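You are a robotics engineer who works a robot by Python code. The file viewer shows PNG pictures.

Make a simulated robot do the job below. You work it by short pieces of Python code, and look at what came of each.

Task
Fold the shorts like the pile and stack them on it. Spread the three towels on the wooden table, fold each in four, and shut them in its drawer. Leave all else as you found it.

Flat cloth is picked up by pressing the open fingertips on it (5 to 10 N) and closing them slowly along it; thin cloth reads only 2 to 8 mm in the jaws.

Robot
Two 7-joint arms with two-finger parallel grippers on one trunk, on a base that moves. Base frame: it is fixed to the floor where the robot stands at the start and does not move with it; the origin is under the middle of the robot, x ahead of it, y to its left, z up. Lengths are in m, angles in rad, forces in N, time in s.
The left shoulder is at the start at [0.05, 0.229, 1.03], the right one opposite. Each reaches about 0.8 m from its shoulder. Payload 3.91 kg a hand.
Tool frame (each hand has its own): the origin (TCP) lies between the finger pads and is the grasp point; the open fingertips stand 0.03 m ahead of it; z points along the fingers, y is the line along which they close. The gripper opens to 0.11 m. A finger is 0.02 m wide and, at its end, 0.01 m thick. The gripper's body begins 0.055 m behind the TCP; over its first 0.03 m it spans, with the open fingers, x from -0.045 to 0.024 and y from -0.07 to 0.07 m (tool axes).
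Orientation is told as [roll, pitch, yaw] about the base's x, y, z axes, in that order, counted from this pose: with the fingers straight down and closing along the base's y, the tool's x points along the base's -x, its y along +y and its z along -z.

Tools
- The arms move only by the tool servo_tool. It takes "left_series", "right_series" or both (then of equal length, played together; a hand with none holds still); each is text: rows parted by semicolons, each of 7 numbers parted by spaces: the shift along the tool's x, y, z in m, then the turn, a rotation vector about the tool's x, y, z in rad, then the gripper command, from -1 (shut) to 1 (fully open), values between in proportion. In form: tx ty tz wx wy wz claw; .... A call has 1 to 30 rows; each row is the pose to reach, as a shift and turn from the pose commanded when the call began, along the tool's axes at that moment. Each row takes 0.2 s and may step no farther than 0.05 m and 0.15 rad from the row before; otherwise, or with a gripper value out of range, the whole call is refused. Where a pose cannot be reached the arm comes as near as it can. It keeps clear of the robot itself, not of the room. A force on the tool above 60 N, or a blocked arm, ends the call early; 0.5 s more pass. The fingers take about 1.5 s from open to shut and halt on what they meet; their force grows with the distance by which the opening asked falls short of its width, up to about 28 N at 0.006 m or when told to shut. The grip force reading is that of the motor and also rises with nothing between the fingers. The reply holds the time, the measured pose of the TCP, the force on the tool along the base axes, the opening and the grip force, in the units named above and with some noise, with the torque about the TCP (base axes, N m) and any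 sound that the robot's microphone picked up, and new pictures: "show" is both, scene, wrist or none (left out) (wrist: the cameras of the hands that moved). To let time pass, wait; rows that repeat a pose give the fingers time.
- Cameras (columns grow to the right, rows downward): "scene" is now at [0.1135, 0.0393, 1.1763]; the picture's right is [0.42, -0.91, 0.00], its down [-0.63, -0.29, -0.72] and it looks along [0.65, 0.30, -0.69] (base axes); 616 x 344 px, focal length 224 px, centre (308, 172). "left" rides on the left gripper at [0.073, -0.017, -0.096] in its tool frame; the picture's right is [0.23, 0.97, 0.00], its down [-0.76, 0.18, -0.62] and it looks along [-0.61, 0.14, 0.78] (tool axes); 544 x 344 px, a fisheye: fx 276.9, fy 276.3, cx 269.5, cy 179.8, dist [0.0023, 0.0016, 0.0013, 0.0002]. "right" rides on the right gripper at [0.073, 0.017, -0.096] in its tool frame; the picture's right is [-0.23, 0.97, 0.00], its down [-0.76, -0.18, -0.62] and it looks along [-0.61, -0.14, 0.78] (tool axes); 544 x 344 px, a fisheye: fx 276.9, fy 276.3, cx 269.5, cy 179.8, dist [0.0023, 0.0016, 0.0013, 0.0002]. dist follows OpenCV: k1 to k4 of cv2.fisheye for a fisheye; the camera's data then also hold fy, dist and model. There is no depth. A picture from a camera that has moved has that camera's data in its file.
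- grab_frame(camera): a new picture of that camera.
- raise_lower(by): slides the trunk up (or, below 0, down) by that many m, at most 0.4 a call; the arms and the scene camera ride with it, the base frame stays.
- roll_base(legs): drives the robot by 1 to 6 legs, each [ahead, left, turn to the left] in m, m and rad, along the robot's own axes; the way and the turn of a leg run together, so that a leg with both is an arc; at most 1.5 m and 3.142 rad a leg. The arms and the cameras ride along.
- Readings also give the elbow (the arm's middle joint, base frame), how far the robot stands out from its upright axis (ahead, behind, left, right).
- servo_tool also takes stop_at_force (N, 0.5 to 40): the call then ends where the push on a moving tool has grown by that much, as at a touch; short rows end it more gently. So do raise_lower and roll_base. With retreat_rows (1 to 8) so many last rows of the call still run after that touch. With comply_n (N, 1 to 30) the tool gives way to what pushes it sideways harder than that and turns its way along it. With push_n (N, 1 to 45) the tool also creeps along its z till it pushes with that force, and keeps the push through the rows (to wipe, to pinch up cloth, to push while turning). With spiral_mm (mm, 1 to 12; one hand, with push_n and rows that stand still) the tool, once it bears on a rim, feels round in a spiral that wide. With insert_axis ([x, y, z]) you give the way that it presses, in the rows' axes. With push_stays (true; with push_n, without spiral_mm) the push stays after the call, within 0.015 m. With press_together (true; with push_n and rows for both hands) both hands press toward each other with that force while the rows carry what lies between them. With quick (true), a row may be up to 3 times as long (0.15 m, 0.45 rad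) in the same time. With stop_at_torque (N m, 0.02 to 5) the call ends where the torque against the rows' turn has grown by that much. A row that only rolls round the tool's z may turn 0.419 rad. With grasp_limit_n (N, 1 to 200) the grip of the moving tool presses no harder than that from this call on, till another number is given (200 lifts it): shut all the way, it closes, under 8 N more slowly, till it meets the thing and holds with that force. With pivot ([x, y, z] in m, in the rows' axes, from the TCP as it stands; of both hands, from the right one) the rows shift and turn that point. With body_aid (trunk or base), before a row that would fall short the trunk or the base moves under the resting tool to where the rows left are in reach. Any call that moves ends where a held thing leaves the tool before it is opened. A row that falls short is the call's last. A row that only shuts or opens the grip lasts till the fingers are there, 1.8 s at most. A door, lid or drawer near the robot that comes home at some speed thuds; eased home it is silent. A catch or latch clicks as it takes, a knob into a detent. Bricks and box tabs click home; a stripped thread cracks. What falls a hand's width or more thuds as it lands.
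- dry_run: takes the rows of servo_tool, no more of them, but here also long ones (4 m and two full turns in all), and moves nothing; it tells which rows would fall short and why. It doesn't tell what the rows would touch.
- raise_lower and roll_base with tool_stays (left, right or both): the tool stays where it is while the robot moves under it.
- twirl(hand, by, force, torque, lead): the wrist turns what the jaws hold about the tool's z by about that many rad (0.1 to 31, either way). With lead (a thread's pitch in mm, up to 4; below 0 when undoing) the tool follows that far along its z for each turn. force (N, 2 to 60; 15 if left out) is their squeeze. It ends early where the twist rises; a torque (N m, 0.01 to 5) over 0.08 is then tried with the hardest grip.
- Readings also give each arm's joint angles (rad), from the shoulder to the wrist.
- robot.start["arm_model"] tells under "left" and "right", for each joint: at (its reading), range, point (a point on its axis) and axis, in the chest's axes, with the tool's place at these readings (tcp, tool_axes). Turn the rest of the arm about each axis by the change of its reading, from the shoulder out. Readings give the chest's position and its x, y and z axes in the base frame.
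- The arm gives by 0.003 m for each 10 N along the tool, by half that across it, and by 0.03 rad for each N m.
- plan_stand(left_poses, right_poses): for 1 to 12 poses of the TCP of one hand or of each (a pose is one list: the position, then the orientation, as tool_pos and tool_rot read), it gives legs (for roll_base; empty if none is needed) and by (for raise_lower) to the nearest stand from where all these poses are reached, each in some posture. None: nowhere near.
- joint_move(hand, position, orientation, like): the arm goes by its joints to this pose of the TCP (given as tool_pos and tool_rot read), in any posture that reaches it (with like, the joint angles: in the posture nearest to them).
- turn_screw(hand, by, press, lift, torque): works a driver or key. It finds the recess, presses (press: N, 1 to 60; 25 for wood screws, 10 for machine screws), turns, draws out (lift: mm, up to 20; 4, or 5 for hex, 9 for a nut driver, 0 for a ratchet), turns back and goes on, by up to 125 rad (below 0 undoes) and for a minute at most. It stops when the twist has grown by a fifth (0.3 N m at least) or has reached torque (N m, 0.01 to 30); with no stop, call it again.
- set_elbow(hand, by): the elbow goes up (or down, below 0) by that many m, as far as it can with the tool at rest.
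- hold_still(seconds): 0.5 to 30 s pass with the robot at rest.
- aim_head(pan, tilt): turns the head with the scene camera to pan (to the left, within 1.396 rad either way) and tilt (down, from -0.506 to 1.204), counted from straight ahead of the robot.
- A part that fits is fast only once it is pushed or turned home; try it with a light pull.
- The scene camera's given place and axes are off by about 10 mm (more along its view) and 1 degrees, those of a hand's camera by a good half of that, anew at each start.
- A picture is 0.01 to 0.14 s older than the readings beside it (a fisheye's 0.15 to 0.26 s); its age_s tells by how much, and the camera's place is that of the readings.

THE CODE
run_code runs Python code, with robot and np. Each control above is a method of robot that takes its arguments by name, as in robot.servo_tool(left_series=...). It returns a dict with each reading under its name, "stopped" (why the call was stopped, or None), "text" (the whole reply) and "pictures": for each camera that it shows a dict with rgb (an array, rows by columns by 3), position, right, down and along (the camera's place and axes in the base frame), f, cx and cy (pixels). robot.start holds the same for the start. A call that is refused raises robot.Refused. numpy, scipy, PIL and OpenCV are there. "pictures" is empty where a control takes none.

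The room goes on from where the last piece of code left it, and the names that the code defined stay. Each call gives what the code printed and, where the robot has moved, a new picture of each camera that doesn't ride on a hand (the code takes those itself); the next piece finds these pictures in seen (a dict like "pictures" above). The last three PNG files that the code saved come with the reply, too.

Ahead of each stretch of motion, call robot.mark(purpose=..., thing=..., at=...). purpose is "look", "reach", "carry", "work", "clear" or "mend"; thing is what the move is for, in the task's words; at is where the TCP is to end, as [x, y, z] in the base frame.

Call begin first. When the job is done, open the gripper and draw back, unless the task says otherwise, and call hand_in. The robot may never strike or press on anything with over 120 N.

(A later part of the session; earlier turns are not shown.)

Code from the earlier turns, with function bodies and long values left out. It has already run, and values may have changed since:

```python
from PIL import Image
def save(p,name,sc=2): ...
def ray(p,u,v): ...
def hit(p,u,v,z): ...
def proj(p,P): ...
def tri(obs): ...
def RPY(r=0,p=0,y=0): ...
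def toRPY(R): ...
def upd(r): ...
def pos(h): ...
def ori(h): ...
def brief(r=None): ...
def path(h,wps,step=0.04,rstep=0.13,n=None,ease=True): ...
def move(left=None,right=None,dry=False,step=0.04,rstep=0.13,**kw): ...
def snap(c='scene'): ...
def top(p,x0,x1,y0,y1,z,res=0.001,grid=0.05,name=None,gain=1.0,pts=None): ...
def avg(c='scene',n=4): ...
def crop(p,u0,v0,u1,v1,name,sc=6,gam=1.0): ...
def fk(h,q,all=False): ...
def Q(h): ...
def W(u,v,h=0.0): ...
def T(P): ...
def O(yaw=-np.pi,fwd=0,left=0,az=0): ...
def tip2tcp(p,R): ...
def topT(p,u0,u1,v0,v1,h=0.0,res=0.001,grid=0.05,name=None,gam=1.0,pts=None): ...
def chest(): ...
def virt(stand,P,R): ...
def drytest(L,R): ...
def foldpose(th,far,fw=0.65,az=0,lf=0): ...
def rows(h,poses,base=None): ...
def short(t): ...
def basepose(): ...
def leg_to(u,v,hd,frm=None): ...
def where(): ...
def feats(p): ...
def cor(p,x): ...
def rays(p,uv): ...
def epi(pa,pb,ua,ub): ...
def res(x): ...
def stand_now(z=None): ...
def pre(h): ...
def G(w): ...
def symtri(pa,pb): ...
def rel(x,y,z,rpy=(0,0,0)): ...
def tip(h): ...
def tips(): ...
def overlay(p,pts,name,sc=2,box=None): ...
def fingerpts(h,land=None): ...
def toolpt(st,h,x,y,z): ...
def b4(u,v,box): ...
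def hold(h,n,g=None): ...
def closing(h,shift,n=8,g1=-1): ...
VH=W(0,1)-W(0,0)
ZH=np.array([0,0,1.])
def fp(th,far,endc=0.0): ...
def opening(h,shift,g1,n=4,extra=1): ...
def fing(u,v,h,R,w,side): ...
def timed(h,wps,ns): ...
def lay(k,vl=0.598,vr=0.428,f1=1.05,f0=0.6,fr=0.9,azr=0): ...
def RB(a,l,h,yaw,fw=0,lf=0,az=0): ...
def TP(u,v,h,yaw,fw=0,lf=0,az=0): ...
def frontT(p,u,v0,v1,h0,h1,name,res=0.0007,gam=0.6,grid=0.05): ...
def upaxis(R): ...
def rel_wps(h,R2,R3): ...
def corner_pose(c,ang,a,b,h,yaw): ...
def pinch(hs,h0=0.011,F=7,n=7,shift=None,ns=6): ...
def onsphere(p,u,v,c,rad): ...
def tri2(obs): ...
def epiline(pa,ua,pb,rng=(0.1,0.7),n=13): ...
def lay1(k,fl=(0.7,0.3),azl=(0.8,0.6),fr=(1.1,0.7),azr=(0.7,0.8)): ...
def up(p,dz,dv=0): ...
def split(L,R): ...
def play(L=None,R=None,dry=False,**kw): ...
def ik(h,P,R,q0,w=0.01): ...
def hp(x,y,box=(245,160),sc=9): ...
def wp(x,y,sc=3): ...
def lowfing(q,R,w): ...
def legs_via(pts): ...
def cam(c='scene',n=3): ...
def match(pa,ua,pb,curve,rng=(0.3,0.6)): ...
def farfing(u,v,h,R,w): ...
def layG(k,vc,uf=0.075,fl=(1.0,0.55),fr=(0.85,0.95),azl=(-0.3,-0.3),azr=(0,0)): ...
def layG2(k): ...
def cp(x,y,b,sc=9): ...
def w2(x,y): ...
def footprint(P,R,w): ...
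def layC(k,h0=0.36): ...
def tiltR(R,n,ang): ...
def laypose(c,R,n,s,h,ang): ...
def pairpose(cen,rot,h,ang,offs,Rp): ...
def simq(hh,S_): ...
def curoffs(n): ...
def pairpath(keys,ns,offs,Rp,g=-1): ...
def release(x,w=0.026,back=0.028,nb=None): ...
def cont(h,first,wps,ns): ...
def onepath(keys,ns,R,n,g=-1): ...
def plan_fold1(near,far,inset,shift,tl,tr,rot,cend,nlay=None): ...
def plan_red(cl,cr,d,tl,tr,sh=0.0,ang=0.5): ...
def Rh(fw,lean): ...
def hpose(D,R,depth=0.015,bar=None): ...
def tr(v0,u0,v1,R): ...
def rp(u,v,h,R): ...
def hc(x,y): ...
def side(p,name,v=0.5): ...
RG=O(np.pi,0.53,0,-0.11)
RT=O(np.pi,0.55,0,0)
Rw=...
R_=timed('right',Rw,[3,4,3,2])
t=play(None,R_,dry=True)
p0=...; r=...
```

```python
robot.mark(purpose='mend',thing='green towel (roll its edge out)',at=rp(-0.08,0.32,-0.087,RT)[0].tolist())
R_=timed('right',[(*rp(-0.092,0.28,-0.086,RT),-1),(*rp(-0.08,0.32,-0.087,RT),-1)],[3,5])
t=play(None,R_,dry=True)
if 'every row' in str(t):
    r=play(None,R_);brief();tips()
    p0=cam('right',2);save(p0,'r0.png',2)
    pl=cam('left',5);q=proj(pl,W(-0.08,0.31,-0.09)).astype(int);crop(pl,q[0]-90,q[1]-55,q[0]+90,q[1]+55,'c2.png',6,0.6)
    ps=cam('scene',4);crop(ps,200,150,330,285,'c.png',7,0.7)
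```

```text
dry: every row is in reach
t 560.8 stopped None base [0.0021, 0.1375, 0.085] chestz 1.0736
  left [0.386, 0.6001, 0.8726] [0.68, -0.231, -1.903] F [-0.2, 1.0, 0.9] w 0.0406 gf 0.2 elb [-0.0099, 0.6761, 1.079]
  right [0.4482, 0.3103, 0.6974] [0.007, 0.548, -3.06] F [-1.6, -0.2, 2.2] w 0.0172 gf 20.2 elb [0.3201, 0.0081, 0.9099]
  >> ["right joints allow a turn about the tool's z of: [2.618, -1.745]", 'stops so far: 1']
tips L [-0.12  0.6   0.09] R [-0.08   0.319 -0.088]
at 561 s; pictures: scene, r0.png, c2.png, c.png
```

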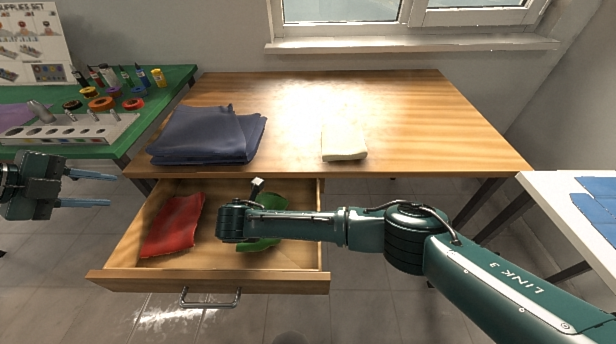

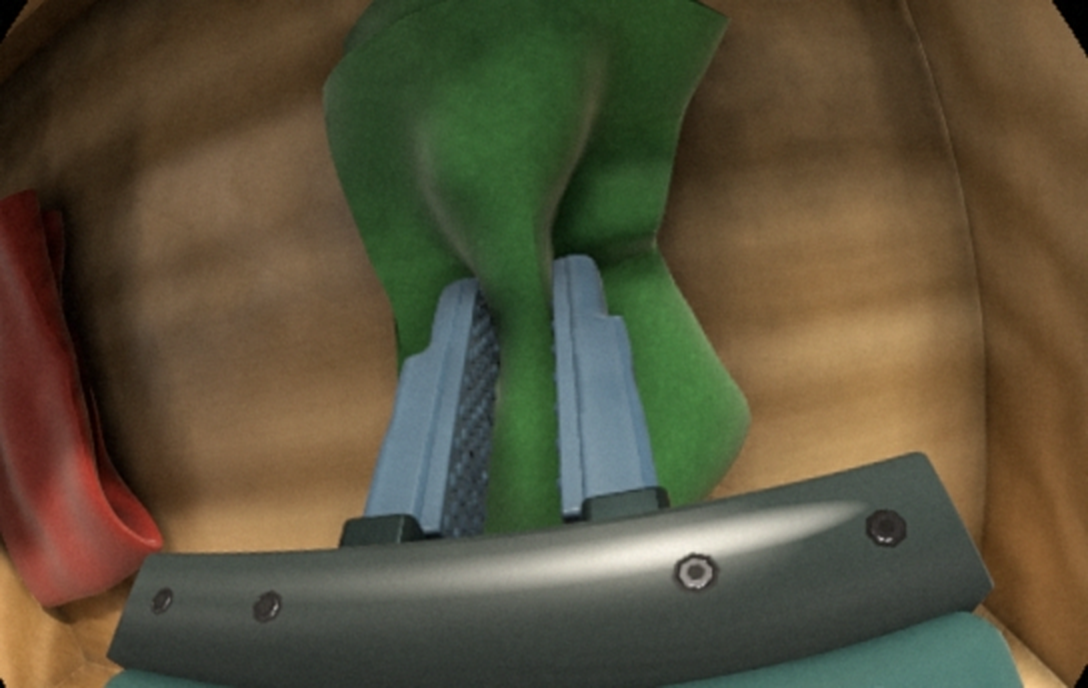

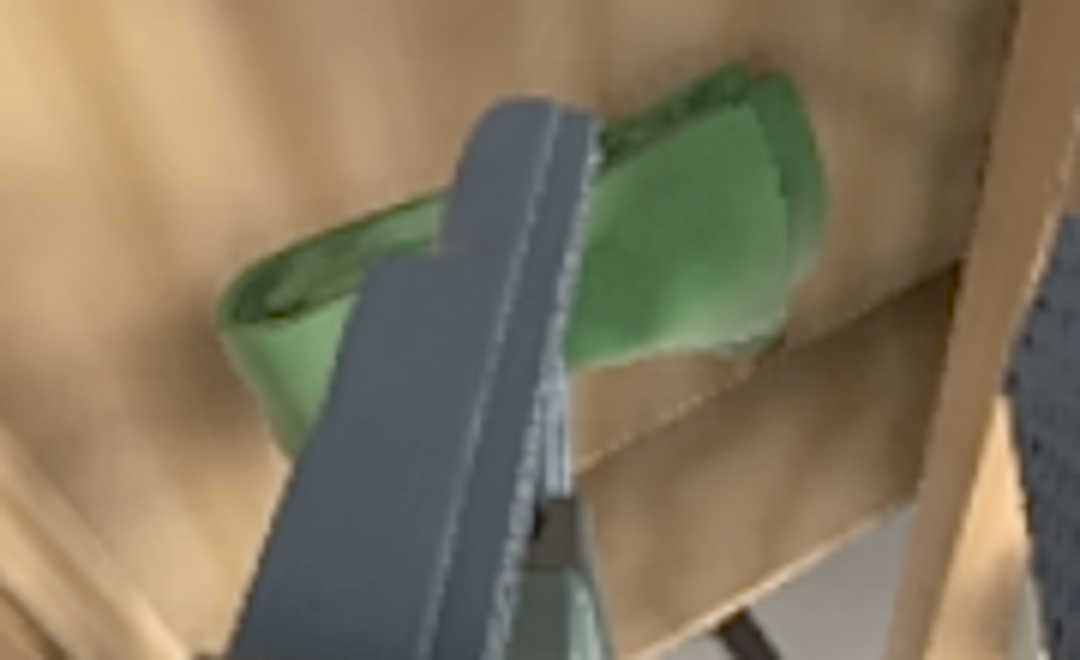

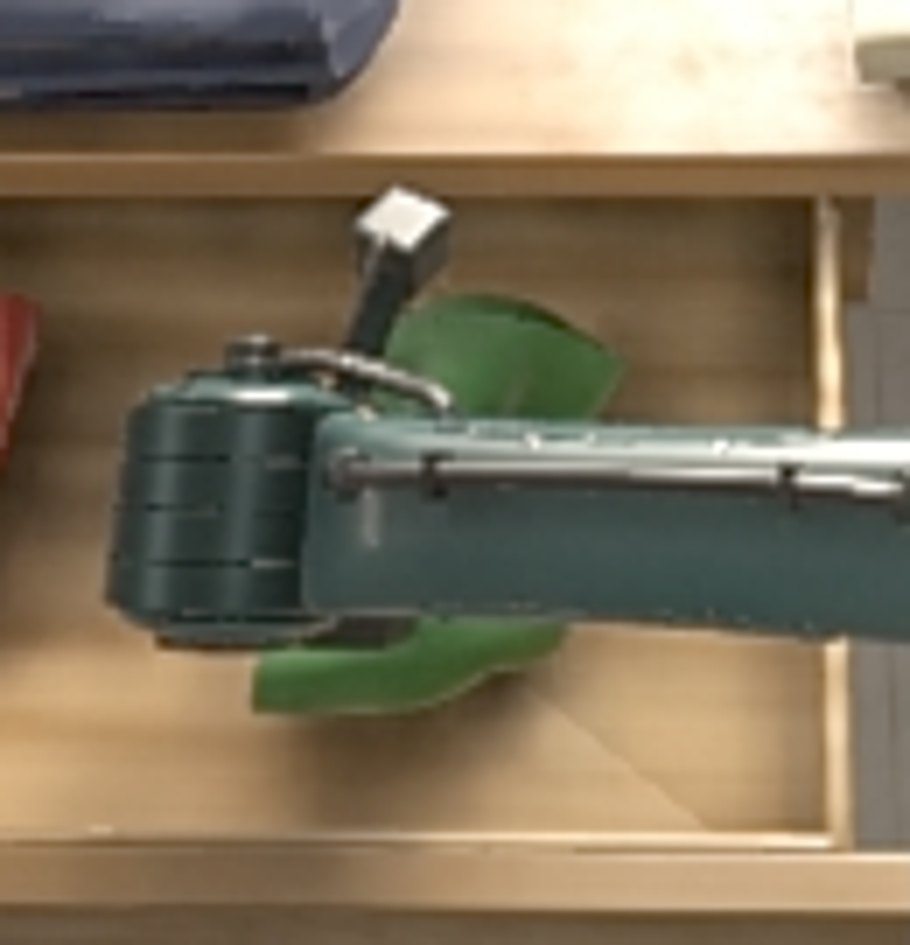

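```python
robot.mark(purpose='carry',thing='green towel',at=rp(-0.1,0.255,-0.088,RT)[0].tolist())
r=play(None,timed('right',[(*rp(-0.1,0.254,-0.088,RT),-1)],[6]));brief();tips()
robot.mark(purpose='clear',thing='green towel',at=rp(-0.05,0.2,0.08,RT)[0].tolist())
p_=pos('right');R_=ori('right');g0=G(0.014)
S_=[(p_,R_,-1)]*1+[(p_+0.003*VH*min(1,i/8),R_,g0+(G(0.074)-g0)*min(1,i/8)) for i in range(1,11)]
r=play(None,S_,push_n=8);brief();tips()
p0=cam('right',1);save(p0,'r0.png',2)
r=move(None,[(pos('right')+ZH*0.035,ori('right'),G(0.074)),(*rp(-0.085,0.235,0.03,RT),G(0.07))],step=0.03);brief();tips()
pr=cam('right',6);topT(pr,-0.24,0.04,0.14,0.40,h=-0.096,res=0.0004,name='t.png',gam=0.6,grid=0.02)
pl=cam('left',6);q=proj(pl,W(-0.09,0.25,-0.09)).astype(int);crop(pl,q[0]-90,q[1]-55,q[0]+90,q[1]+55,'c2.png',6,0.6)
```

```text
t 562.5 stopped None base [0.0021, 0.1376, 0.085] chestz 1.0736
  left [0.386, 0.6003, 0.8724] [0.681, -0.232, -1.902] F [-0.2, 0.9, 1.0] w 0.0406 gf 0.1 elb [-0.0099, 0.6761, 1.079]
  right [0.4336, 0.2455, 0.6981] [-0.007, 0.548, -3.069] F [-0.9, 2.7, 2.5] w 0.0168 gf 20.0 elb [0.3312, -0.0608, 0.9012]
  >> ["right joints allow a turn about the tool's z of: [2.618, -2.094]", 'stops so far: 1']
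tips L [-0.12  0.6   0.09] R [-0.1    0.256 -0.088]
t 565.8 stopped None base [0.0021, 0.1375, 0.085] chestz 1.0736
  left [0.3858, 0.6001, 0.8726] [0.681, -0.23, -1.902] F [0.0, 0.9, 1.0] w 0.0406 gf 0.0 elb [-0.0099, 0.6761, 1.079]
  right [0.4385, 0.2475, 0.6899] [-0.012, 0.552, -3.077] F [-2.5, -1.1, 5.4] w 0.0736 gf 0.0 elb [0.3289, -0.0581, 0.899]
  >> ["right joints allow a turn about the tool's z of: [2.618, -2.094]", 'stops so far: 1']
tips L [-0.12  0.6   0.09] R [-0.095  0.257 -0.096]
t 567.6 stopped None base [0.0021, 0.1375, 0.085] chestz 1.0736
  left [0.3861, 0.6003, 0.8724] [0.681, -0.232, -1.903] F [-0.1, 0.8, 0.9] w 0.0406 gf 0.0 elb [-0.0099, 0.6761, 1.079]
  right [0.4513, 0.2269, 0.8133] [0.005, 0.542, -3.053] F [-1.1, 1.3, -1.0] w 0.07 gf 0.0 elb [0.3598, -0.0802, 0.9508]
  >> ["right joints allow a turn about the tool's z of: [3.142, -1.92]", 'stops so far: 1']
tips L [-0.12  0.6   0.09] R [-0.084  0.235  0.028]
at 568 s; pictures: scene, r0.png, t.png, c2.png
```

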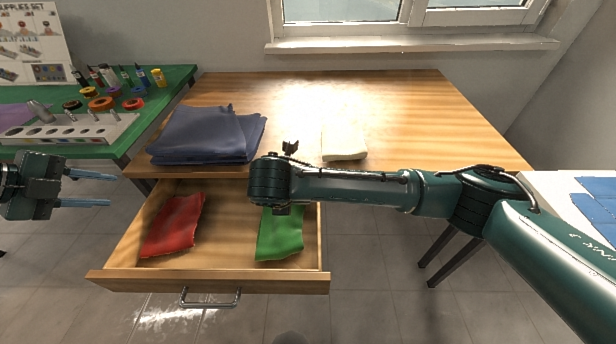

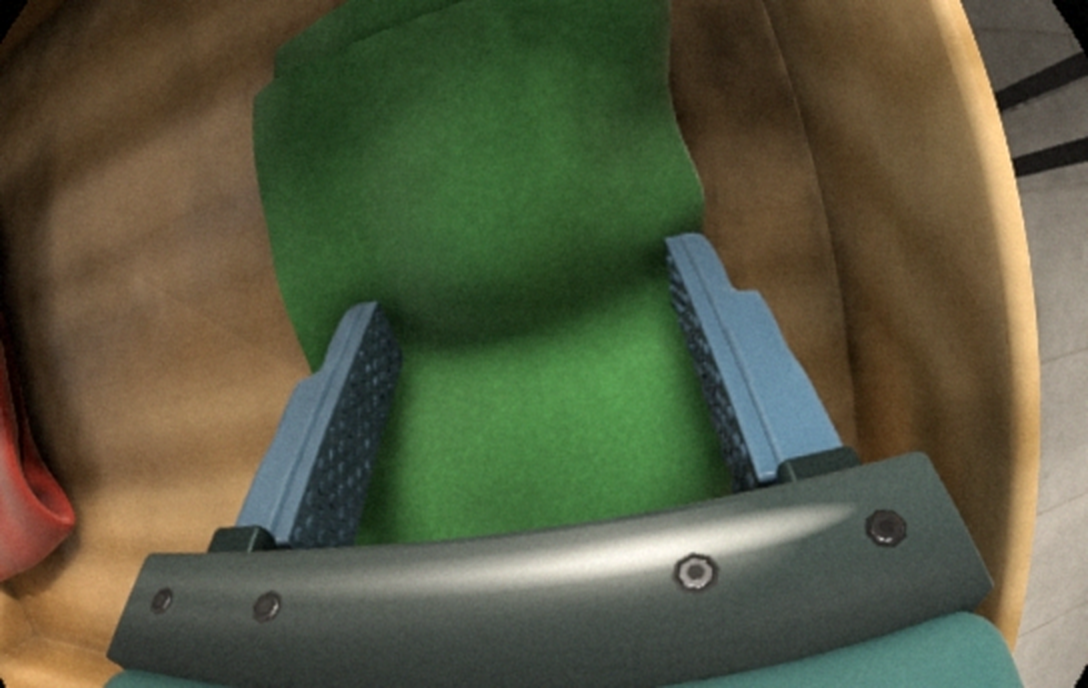

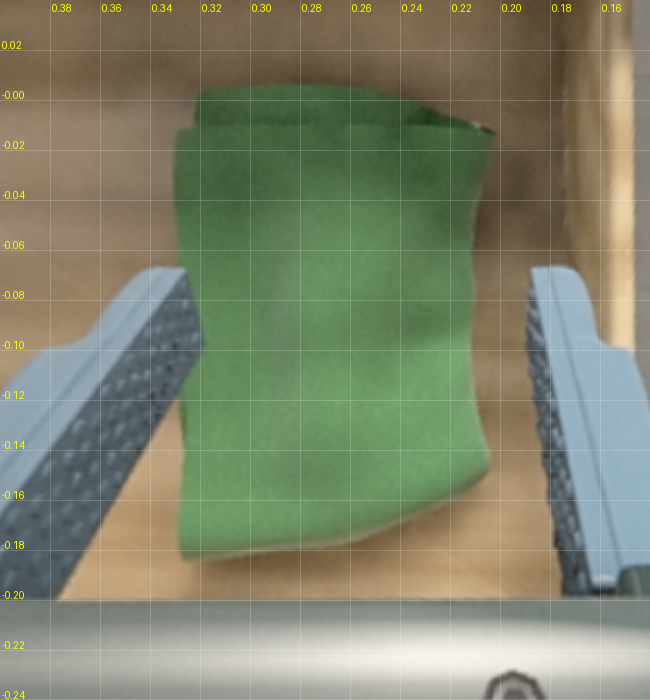

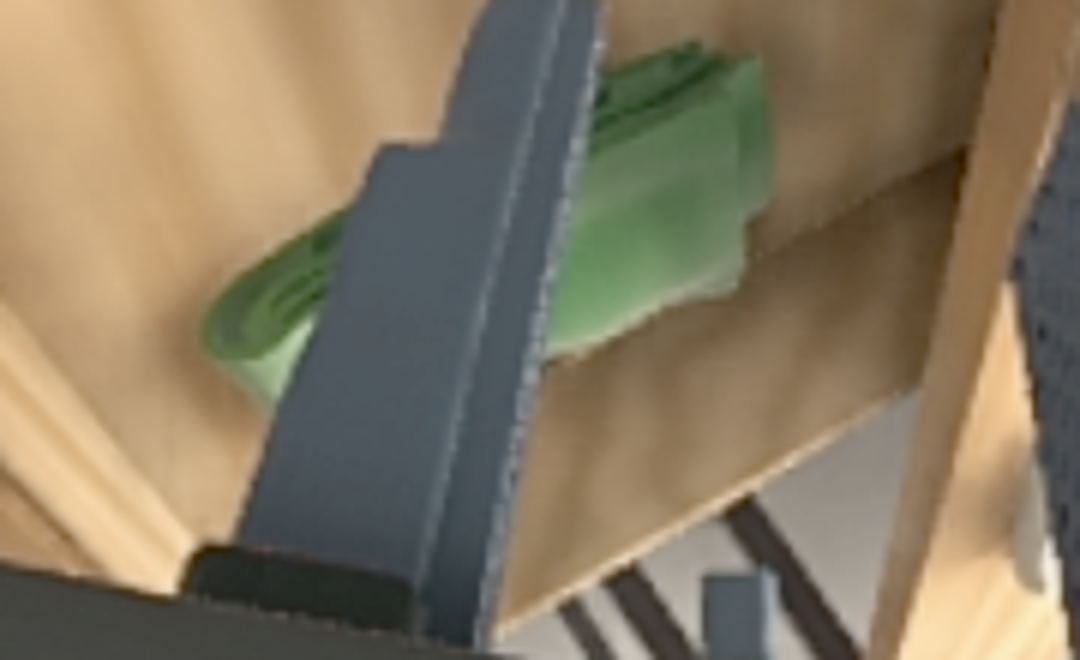

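```python
RC=O(np.pi,0.53,0,0.0)
robot.mark(purpose='reach',thing='cream towel',at=rp(0.155,0.093,0.02,RC)[0].tolist())
lg=[leg_to(-0.555,0.25,0.0)];print(lg)
r=upd(robot.roll_base(legs=lg));where();print(r['stopped']);tips()
Rw=[(*rp(0.0,0.2,0.085,RT),G(0.065)),(*rp(0.128,0.095,0.07,RC),G(0.062))]
t=move(None,Rw,dry=True)
if 'every row' in str(t) and not r['stopped']:
    r=move(None,Rw);brief();tips()
    pr=cam('right',4);topT(pr,0.02,0.32,-0.06,0.24,h=0.014,res=0.0005,name='t.png',gam=1.3,grid=0.02)
    ps=cam('scene',8);crop(ps,150,175,370,280,'c.png',6,0.6)
    pl=cam('left',6);save(pl,'l.png',2)
```

```text
[[-0.0034731636110729843, 0.06974307676207255, -0.0067074156717342875]]
stand u,v,hd,z -0.555 0.252 0.001 1.0738 odo [-0.0061, 0.2067, 0.078]
None
tips L [-0.121  0.669  0.09 ] R [-0.088  0.304  0.027]
dry: every row is in reach
t 571.4 stopped None base [-0.0061, 0.207, 0.078] chestz 1.0738
  left [0.3789, 0.6692, 0.8725] [0.681, -0.232, -1.908] F [-0.1, 0.8, 0.8] w 0.0406 gf 0.1 elb [-0.0169, 0.7469, 1.0791]
  right [0.6737, 0.1037, 0.8556] [-0.002, 0.534, -3.062] F [-1.2, 1.1, -0.8] w 0.0624 gf 0.1 elb [0.3533, -0.103, 1.0021]
  >> ["right joints allow a turn about the tool's z of: [6.283, -0.698]", 'stops so far: 1']
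tips L [-0.122  0.67   0.09 ] R [0.128 0.095 0.07 ]
at 571 s; pictures: scene, t.png, c.png, l.png
```

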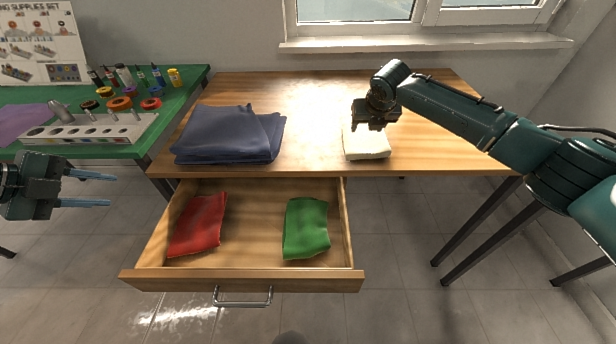

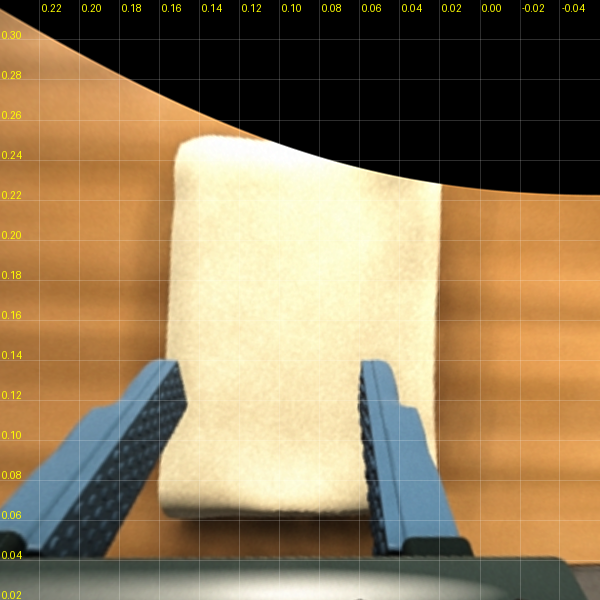

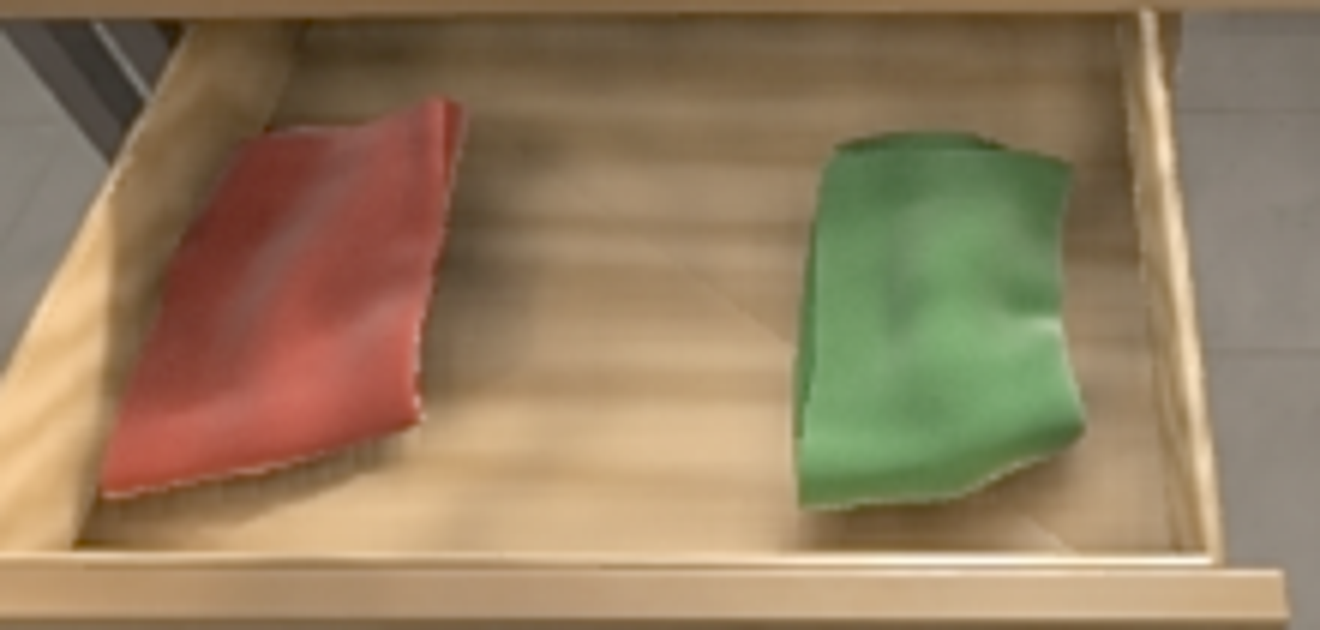

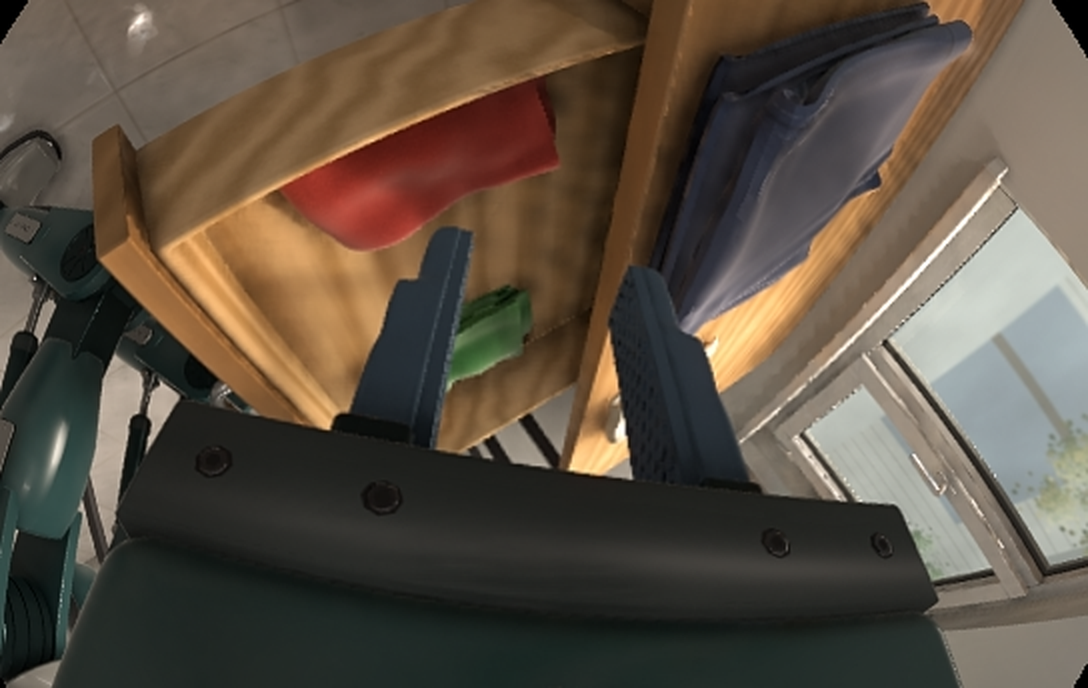

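```python
brief();tips();where()
ps=cam('scene');pr=cam('right');pl=cam('left')
save(ps,'a.png');save(pr,'b.png');save(pl,'c.png')
```

```text
t 571.4 stopped None base [-0.0061, 0.207, 0.078] chestz 1.0738
  left [0.3789, 0.6692, 0.8725] [0.681, -0.232, -1.908] F [-0.1, 0.8, 0.8] w 0.0406 gf 0.1 elb [-0.0169, 0.7469, 1.0791]
  right [0.6737, 0.1037, 0.8556] [-0.002, 0.534, -3.062] F [-1.2, 1.1, -0.8] w 0.0624 gf 0.1 elb [0.3533, -0.103, 1.0021]
  >> ["right joints allow a turn about the tool's z of: [6.283, -0.698]", 'stops so far: 1']
tips L [-0.122  0.67   0.09 ] R [0.128 0.095 0.07 ]
stand u,v,hd,z -0.556 0.252 0.001 1.0738 odo [-0.0061, 0.207, 0.078]
at 571 s; pictures: a.png, b.png, c.png
```

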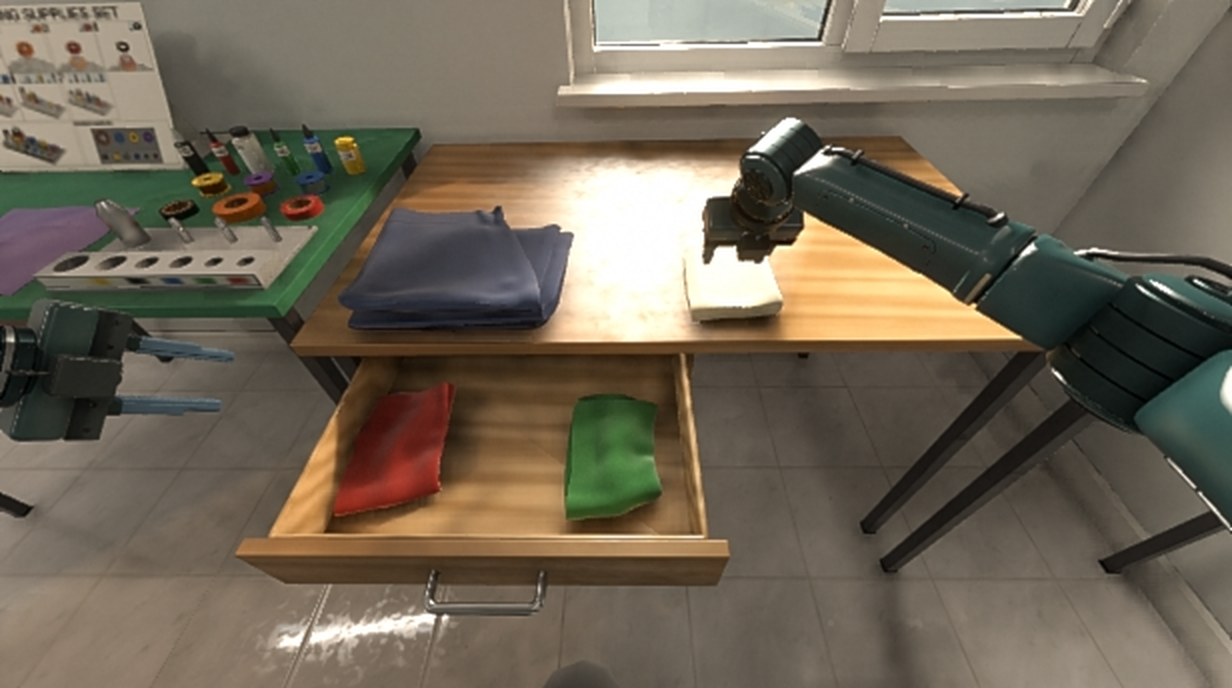

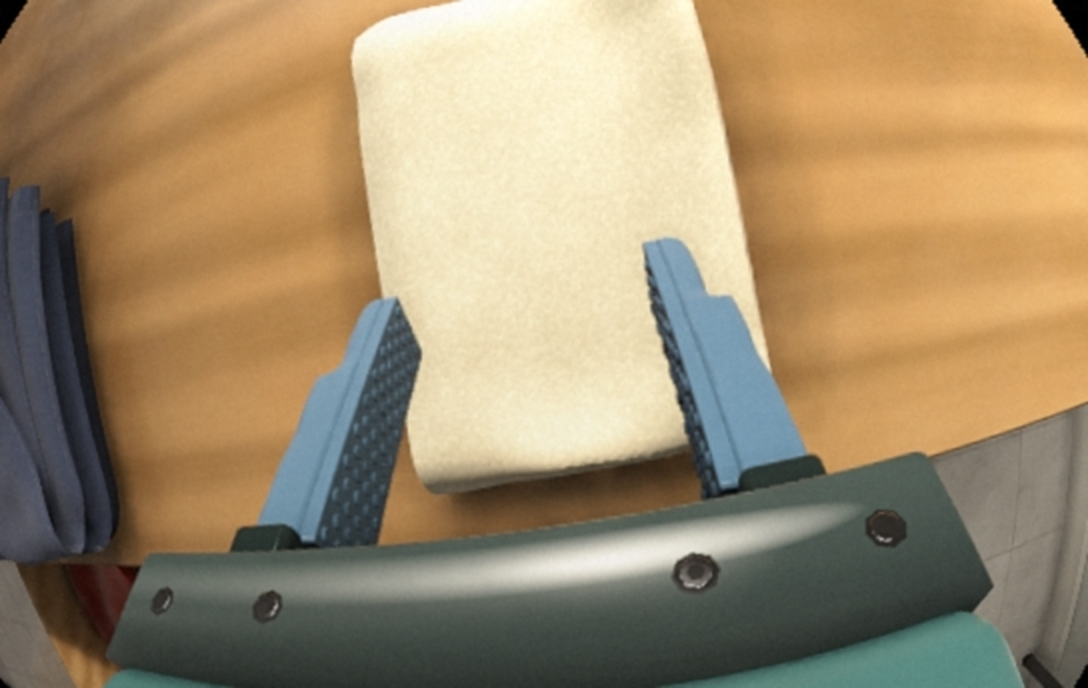

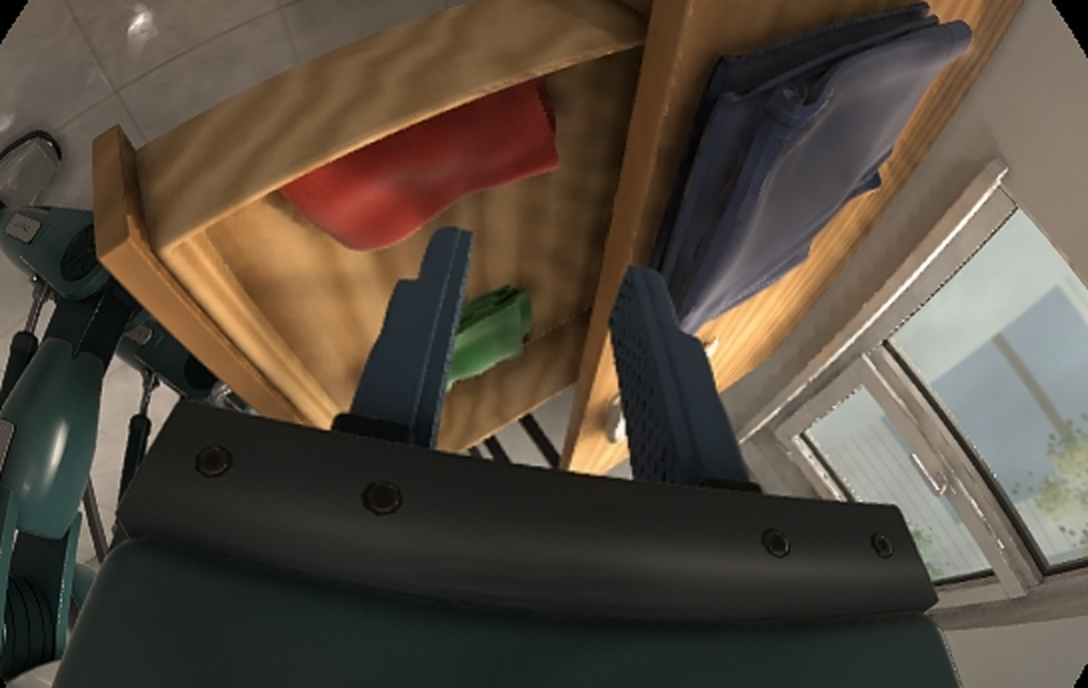

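```python
robot.mark(purpose='reach',thing='cream towel (folded)',at=list(map(float,rp(0.157,0.089,0.008,RC)[0])))
r=move(right=[(*rp(0.157,0.089,0.023,RC),G(0.062))],step=0.025)
brief();tips()
r=pinch(['right'],h0=0.019,F=10,n=9,ns=5,shift={'right':-0.0225*VH})
pr=cam('right');save(pr,'b.png');ps=cam('scene');save(ps,'a.png')
```

```text
t 572.8 stopped None base [-0.0061, 0.207, 0.078] chestz 1.0738
  left [0.3788, 0.6692, 0.8725] [0.681, -0.232, -1.908] F [-0.2, 0.9, 0.8] w 0.0406 gf 0.1 elb [-0.0169, 0.7469, 1.0791]
  right [0.7031, 0.1004, 0.8097] [-0.002, 0.531, -3.063] F [-1.8, 1.3, 0.7] w 0.0624 gf 0.0 elb [0.3568, -0.0732, 0.988]
  >> ["right joints allow a turn about the tool's z of: [6.283, -0.524]", 'stops so far: 1']
tips L [-0.122  0.67   0.09 ] R [0.157 0.09  0.024]
t 576.7 stopped None base [-0.0061, 0.207, 0.078] chestz 1.0739
  left [0.378, 0.6694, 0.8729] [0.683, -0.232, -1.908] F [-0.2, 0.6, 0.8] w 0.0406 gf 0.0 elb [-0.0169, 0.7469, 1.0791]
  right [0.7111, 0.0826, 0.8068] [-0.009, 0.539, -3.06] F [-3.1, 4.3, 10.4] w 0.0168 gf 26.1 elb [0.355, -0.0779, 0.9868]
  >> ["right joints allow a turn about the tool's z of: [6.283, -0.524]", 'stops so far: 1']
tips L [-0.122  0.67   0.09 ] R [0.164 0.071 0.021]
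at 577 s; pictures: scene, b.png, a.png
```

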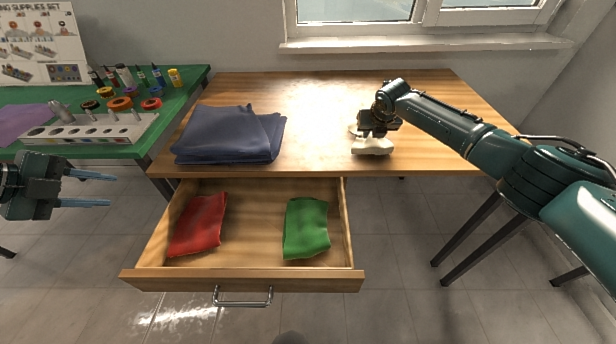

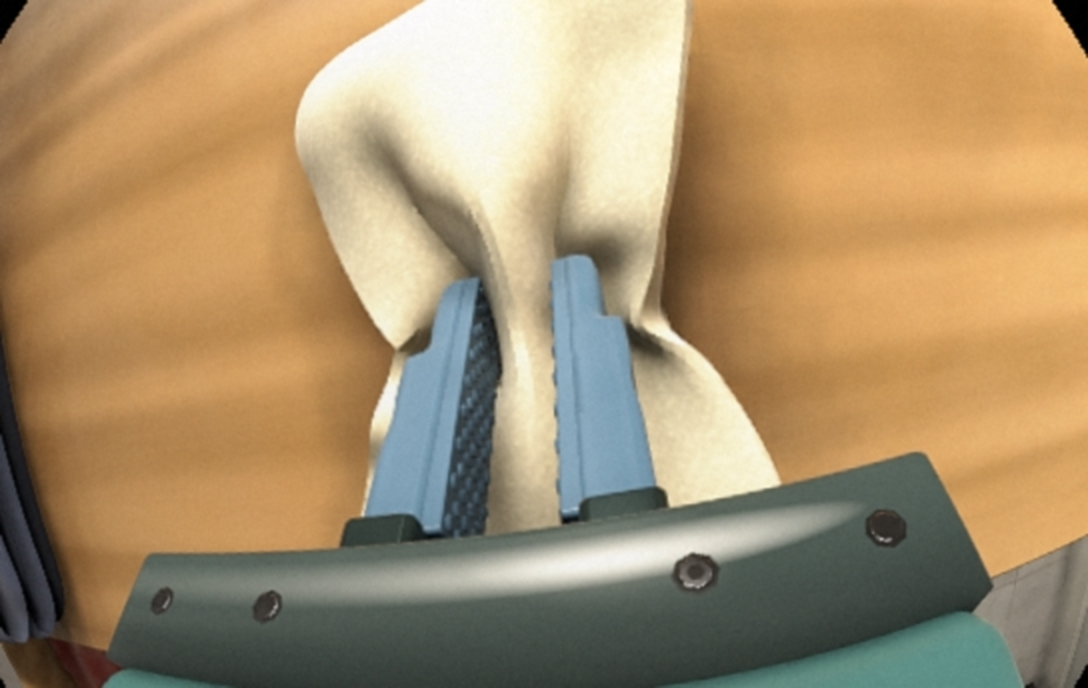

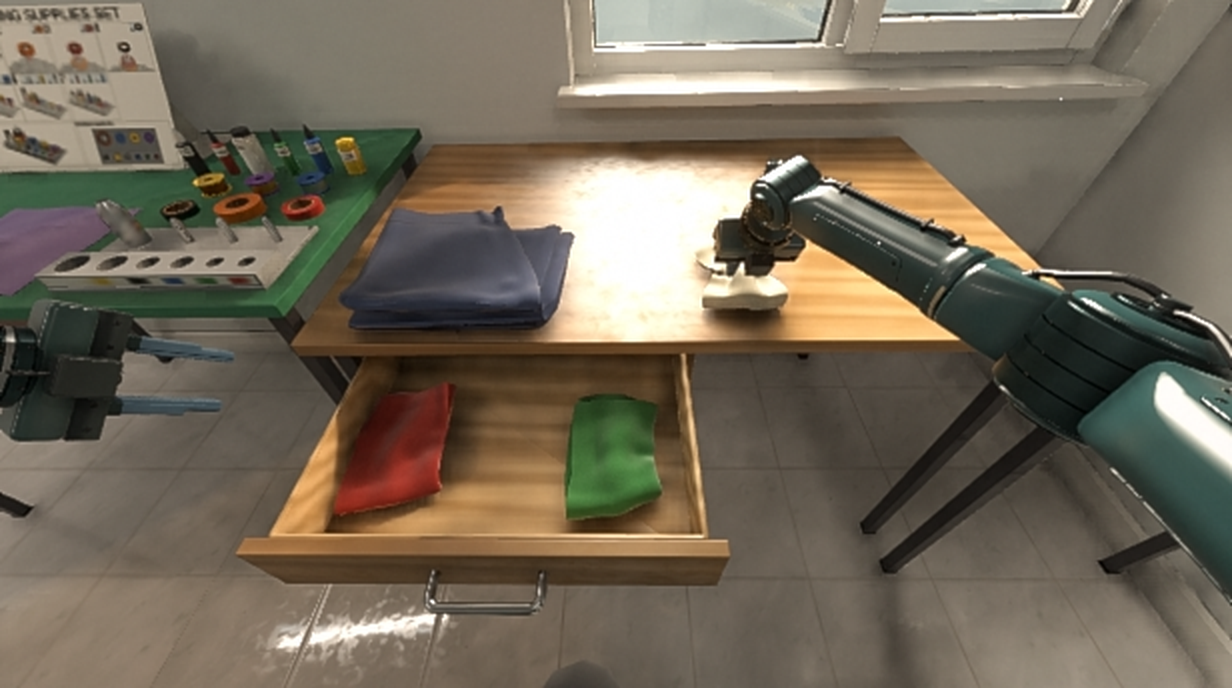

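```python
S_=timed('right',[(*rp(0.16,0.073,0.07,RC),-1),(*rp(0.12,0.085,0.11,RC),-1)],[4,4])
print(drytest(None,S_))
robot.mark(purpose='carry',thing='cream towel (folded) to the drawer',at=list(map(float,rp(-0.098,0.39,-0.088,RT)[0])))
r=play(None,S_);brief();tips()
ps=cam('scene');pl=cam('left');pr=cam('right');save(ps,'a.png');save(pr,'b.png')
I=Image.fromarray(ps['rgb']).crop((300,60,460,190)).resize((960,780),Image.LANCZOS);I.save('c.png')
```

```text
every row is in reach
t 578.7 stopped None base [-0.0061, 0.207, 0.078] chestz 1.0738
  left [0.3791, 0.6694, 0.8726] [0.681, -0.232, -1.908] F [-0.1, 0.9, 1.0] w 0.0406 gf 0.0 elb [-0.0169, 0.7469, 1.0791]
  right [0.6674, 0.0901, 0.8894] [0.012, 0.517, -3.063] F [-1.5, 1.2, -1.3] w 0.0165 gf 25.8 elb [0.3519, -0.1141, 1.015]
  >> ["right joints allow a turn about the tool's z of: [6.283, -0.698]", 'stops so far: 1']
tips L [-0.121  0.67   0.09 ] R [0.12  0.082 0.103]
at 580 s; pictures: scene, a.png, b.png, c.png
```

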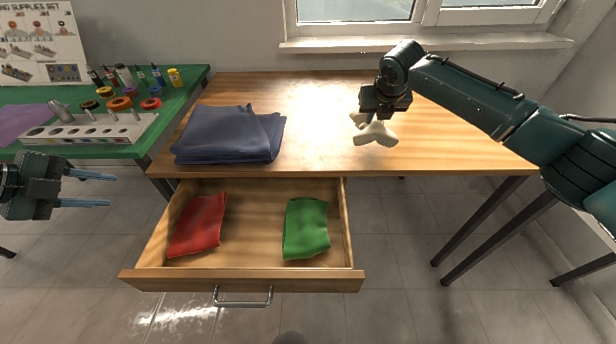

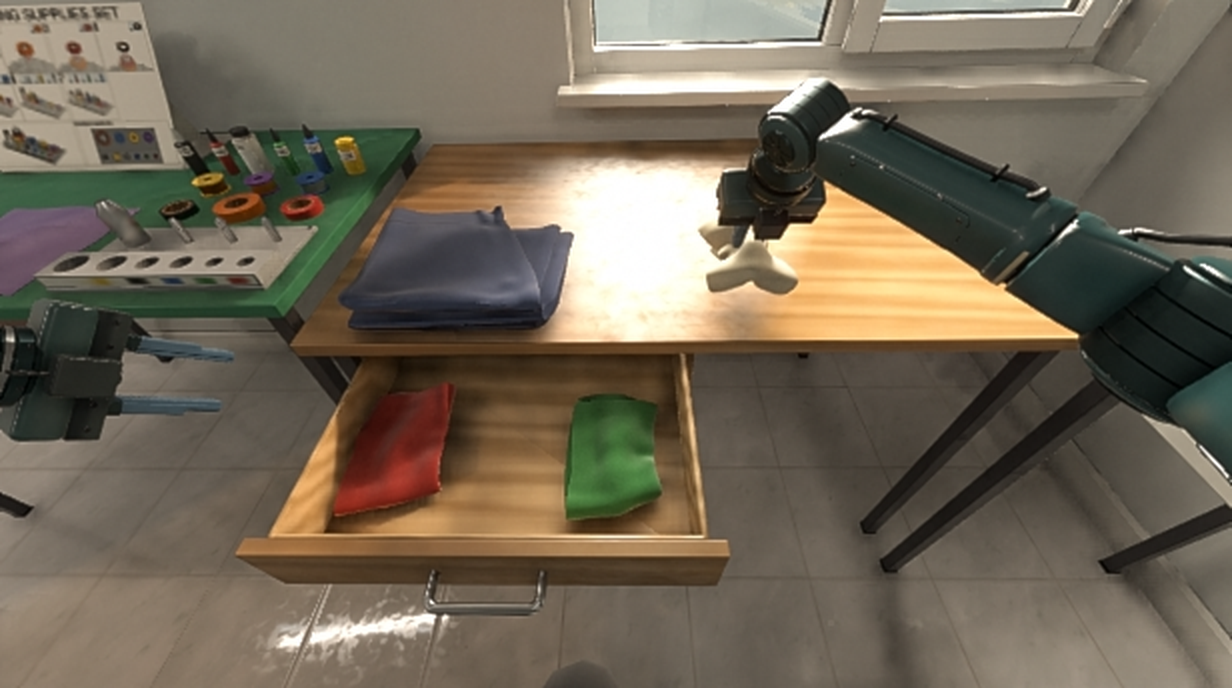

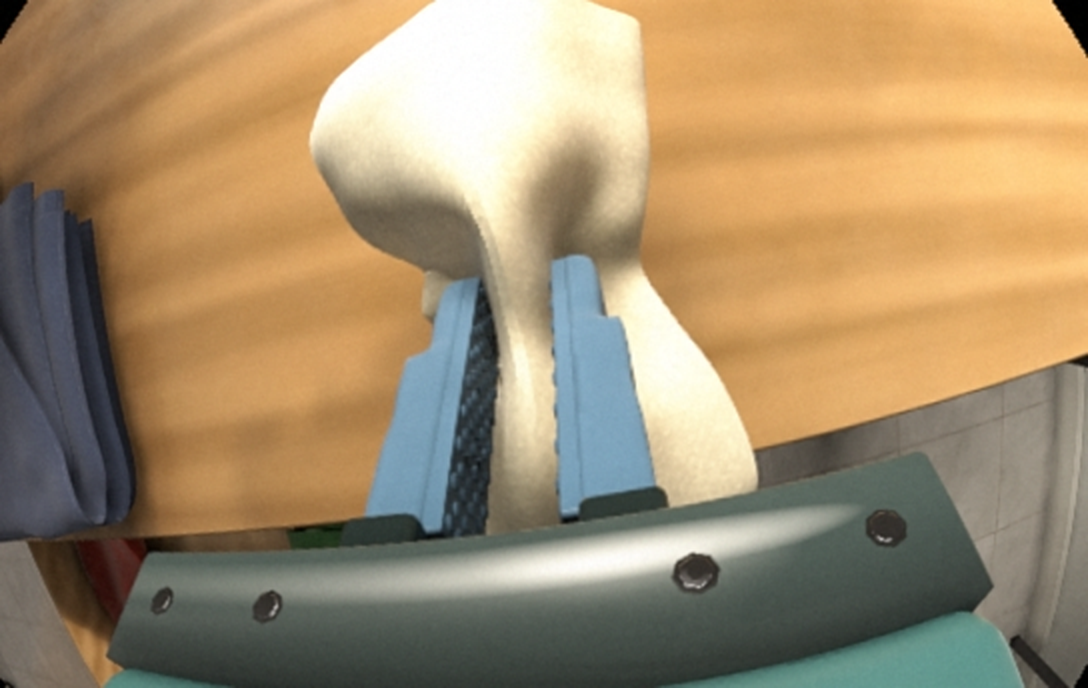

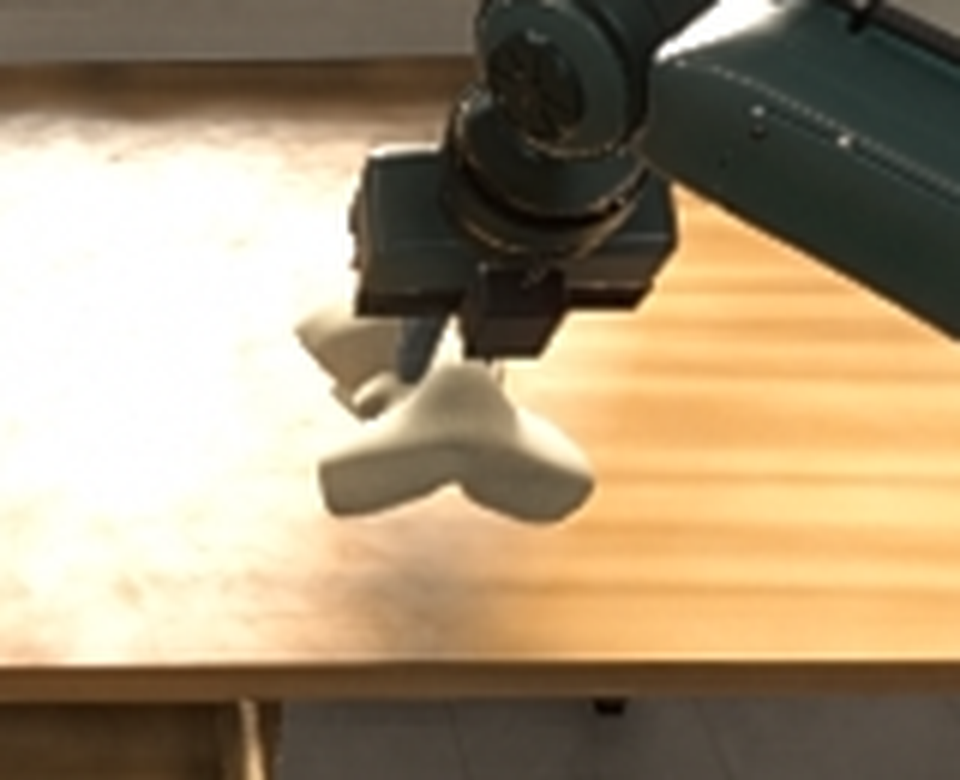

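```python
S_=timed('right',[(*rp(0.0,0.15,0.115,RC),-1),(*rp(-0.075,0.29,0.10,RT),-1),(*rp(-0.085,0.385,0.05,RT),-1),(*rp(-0.082,0.39,-0.02,RT),-1)],[5,5,4,4])
t_=drytest(None,S_);print(t_)
if t_.startswith('every'):
    r=play(None,S_);brief();tips()
    ps=cam('scene');pl=cam('left');pr=cam('right');save(ps,'a.png');save(pr,'b.png');save(pl,'c.png')
```

```text
every row is in reach
t 583.6 stopped None base [-0.0061, 0.207, 0.078] chestz 1.0737
  left [0.3792, 0.6693, 0.8725] [0.681, -0.232, -1.908] F [0.0, 0.8, 1.0] w 0.0406 gf 0.0 elb [-0.0169, 0.7469, 1.0791]
  right [0.442, 0.3814, 0.7659] [-0.004, 0.552, -3.065] F [-1.0, 1.1, -1.1] w 0.0165 gf 26.2 elb [0.3311, 0.073, 0.9451]
  >> ["right joints allow a turn about the tool's z of: [2.967, -1.745]", 'stops so far: 1']
tips L [-0.121  0.67   0.09 ] R [-0.081  0.39  -0.02 ]
at 584 s; pictures: scene, a.png, b.png, c.png
```

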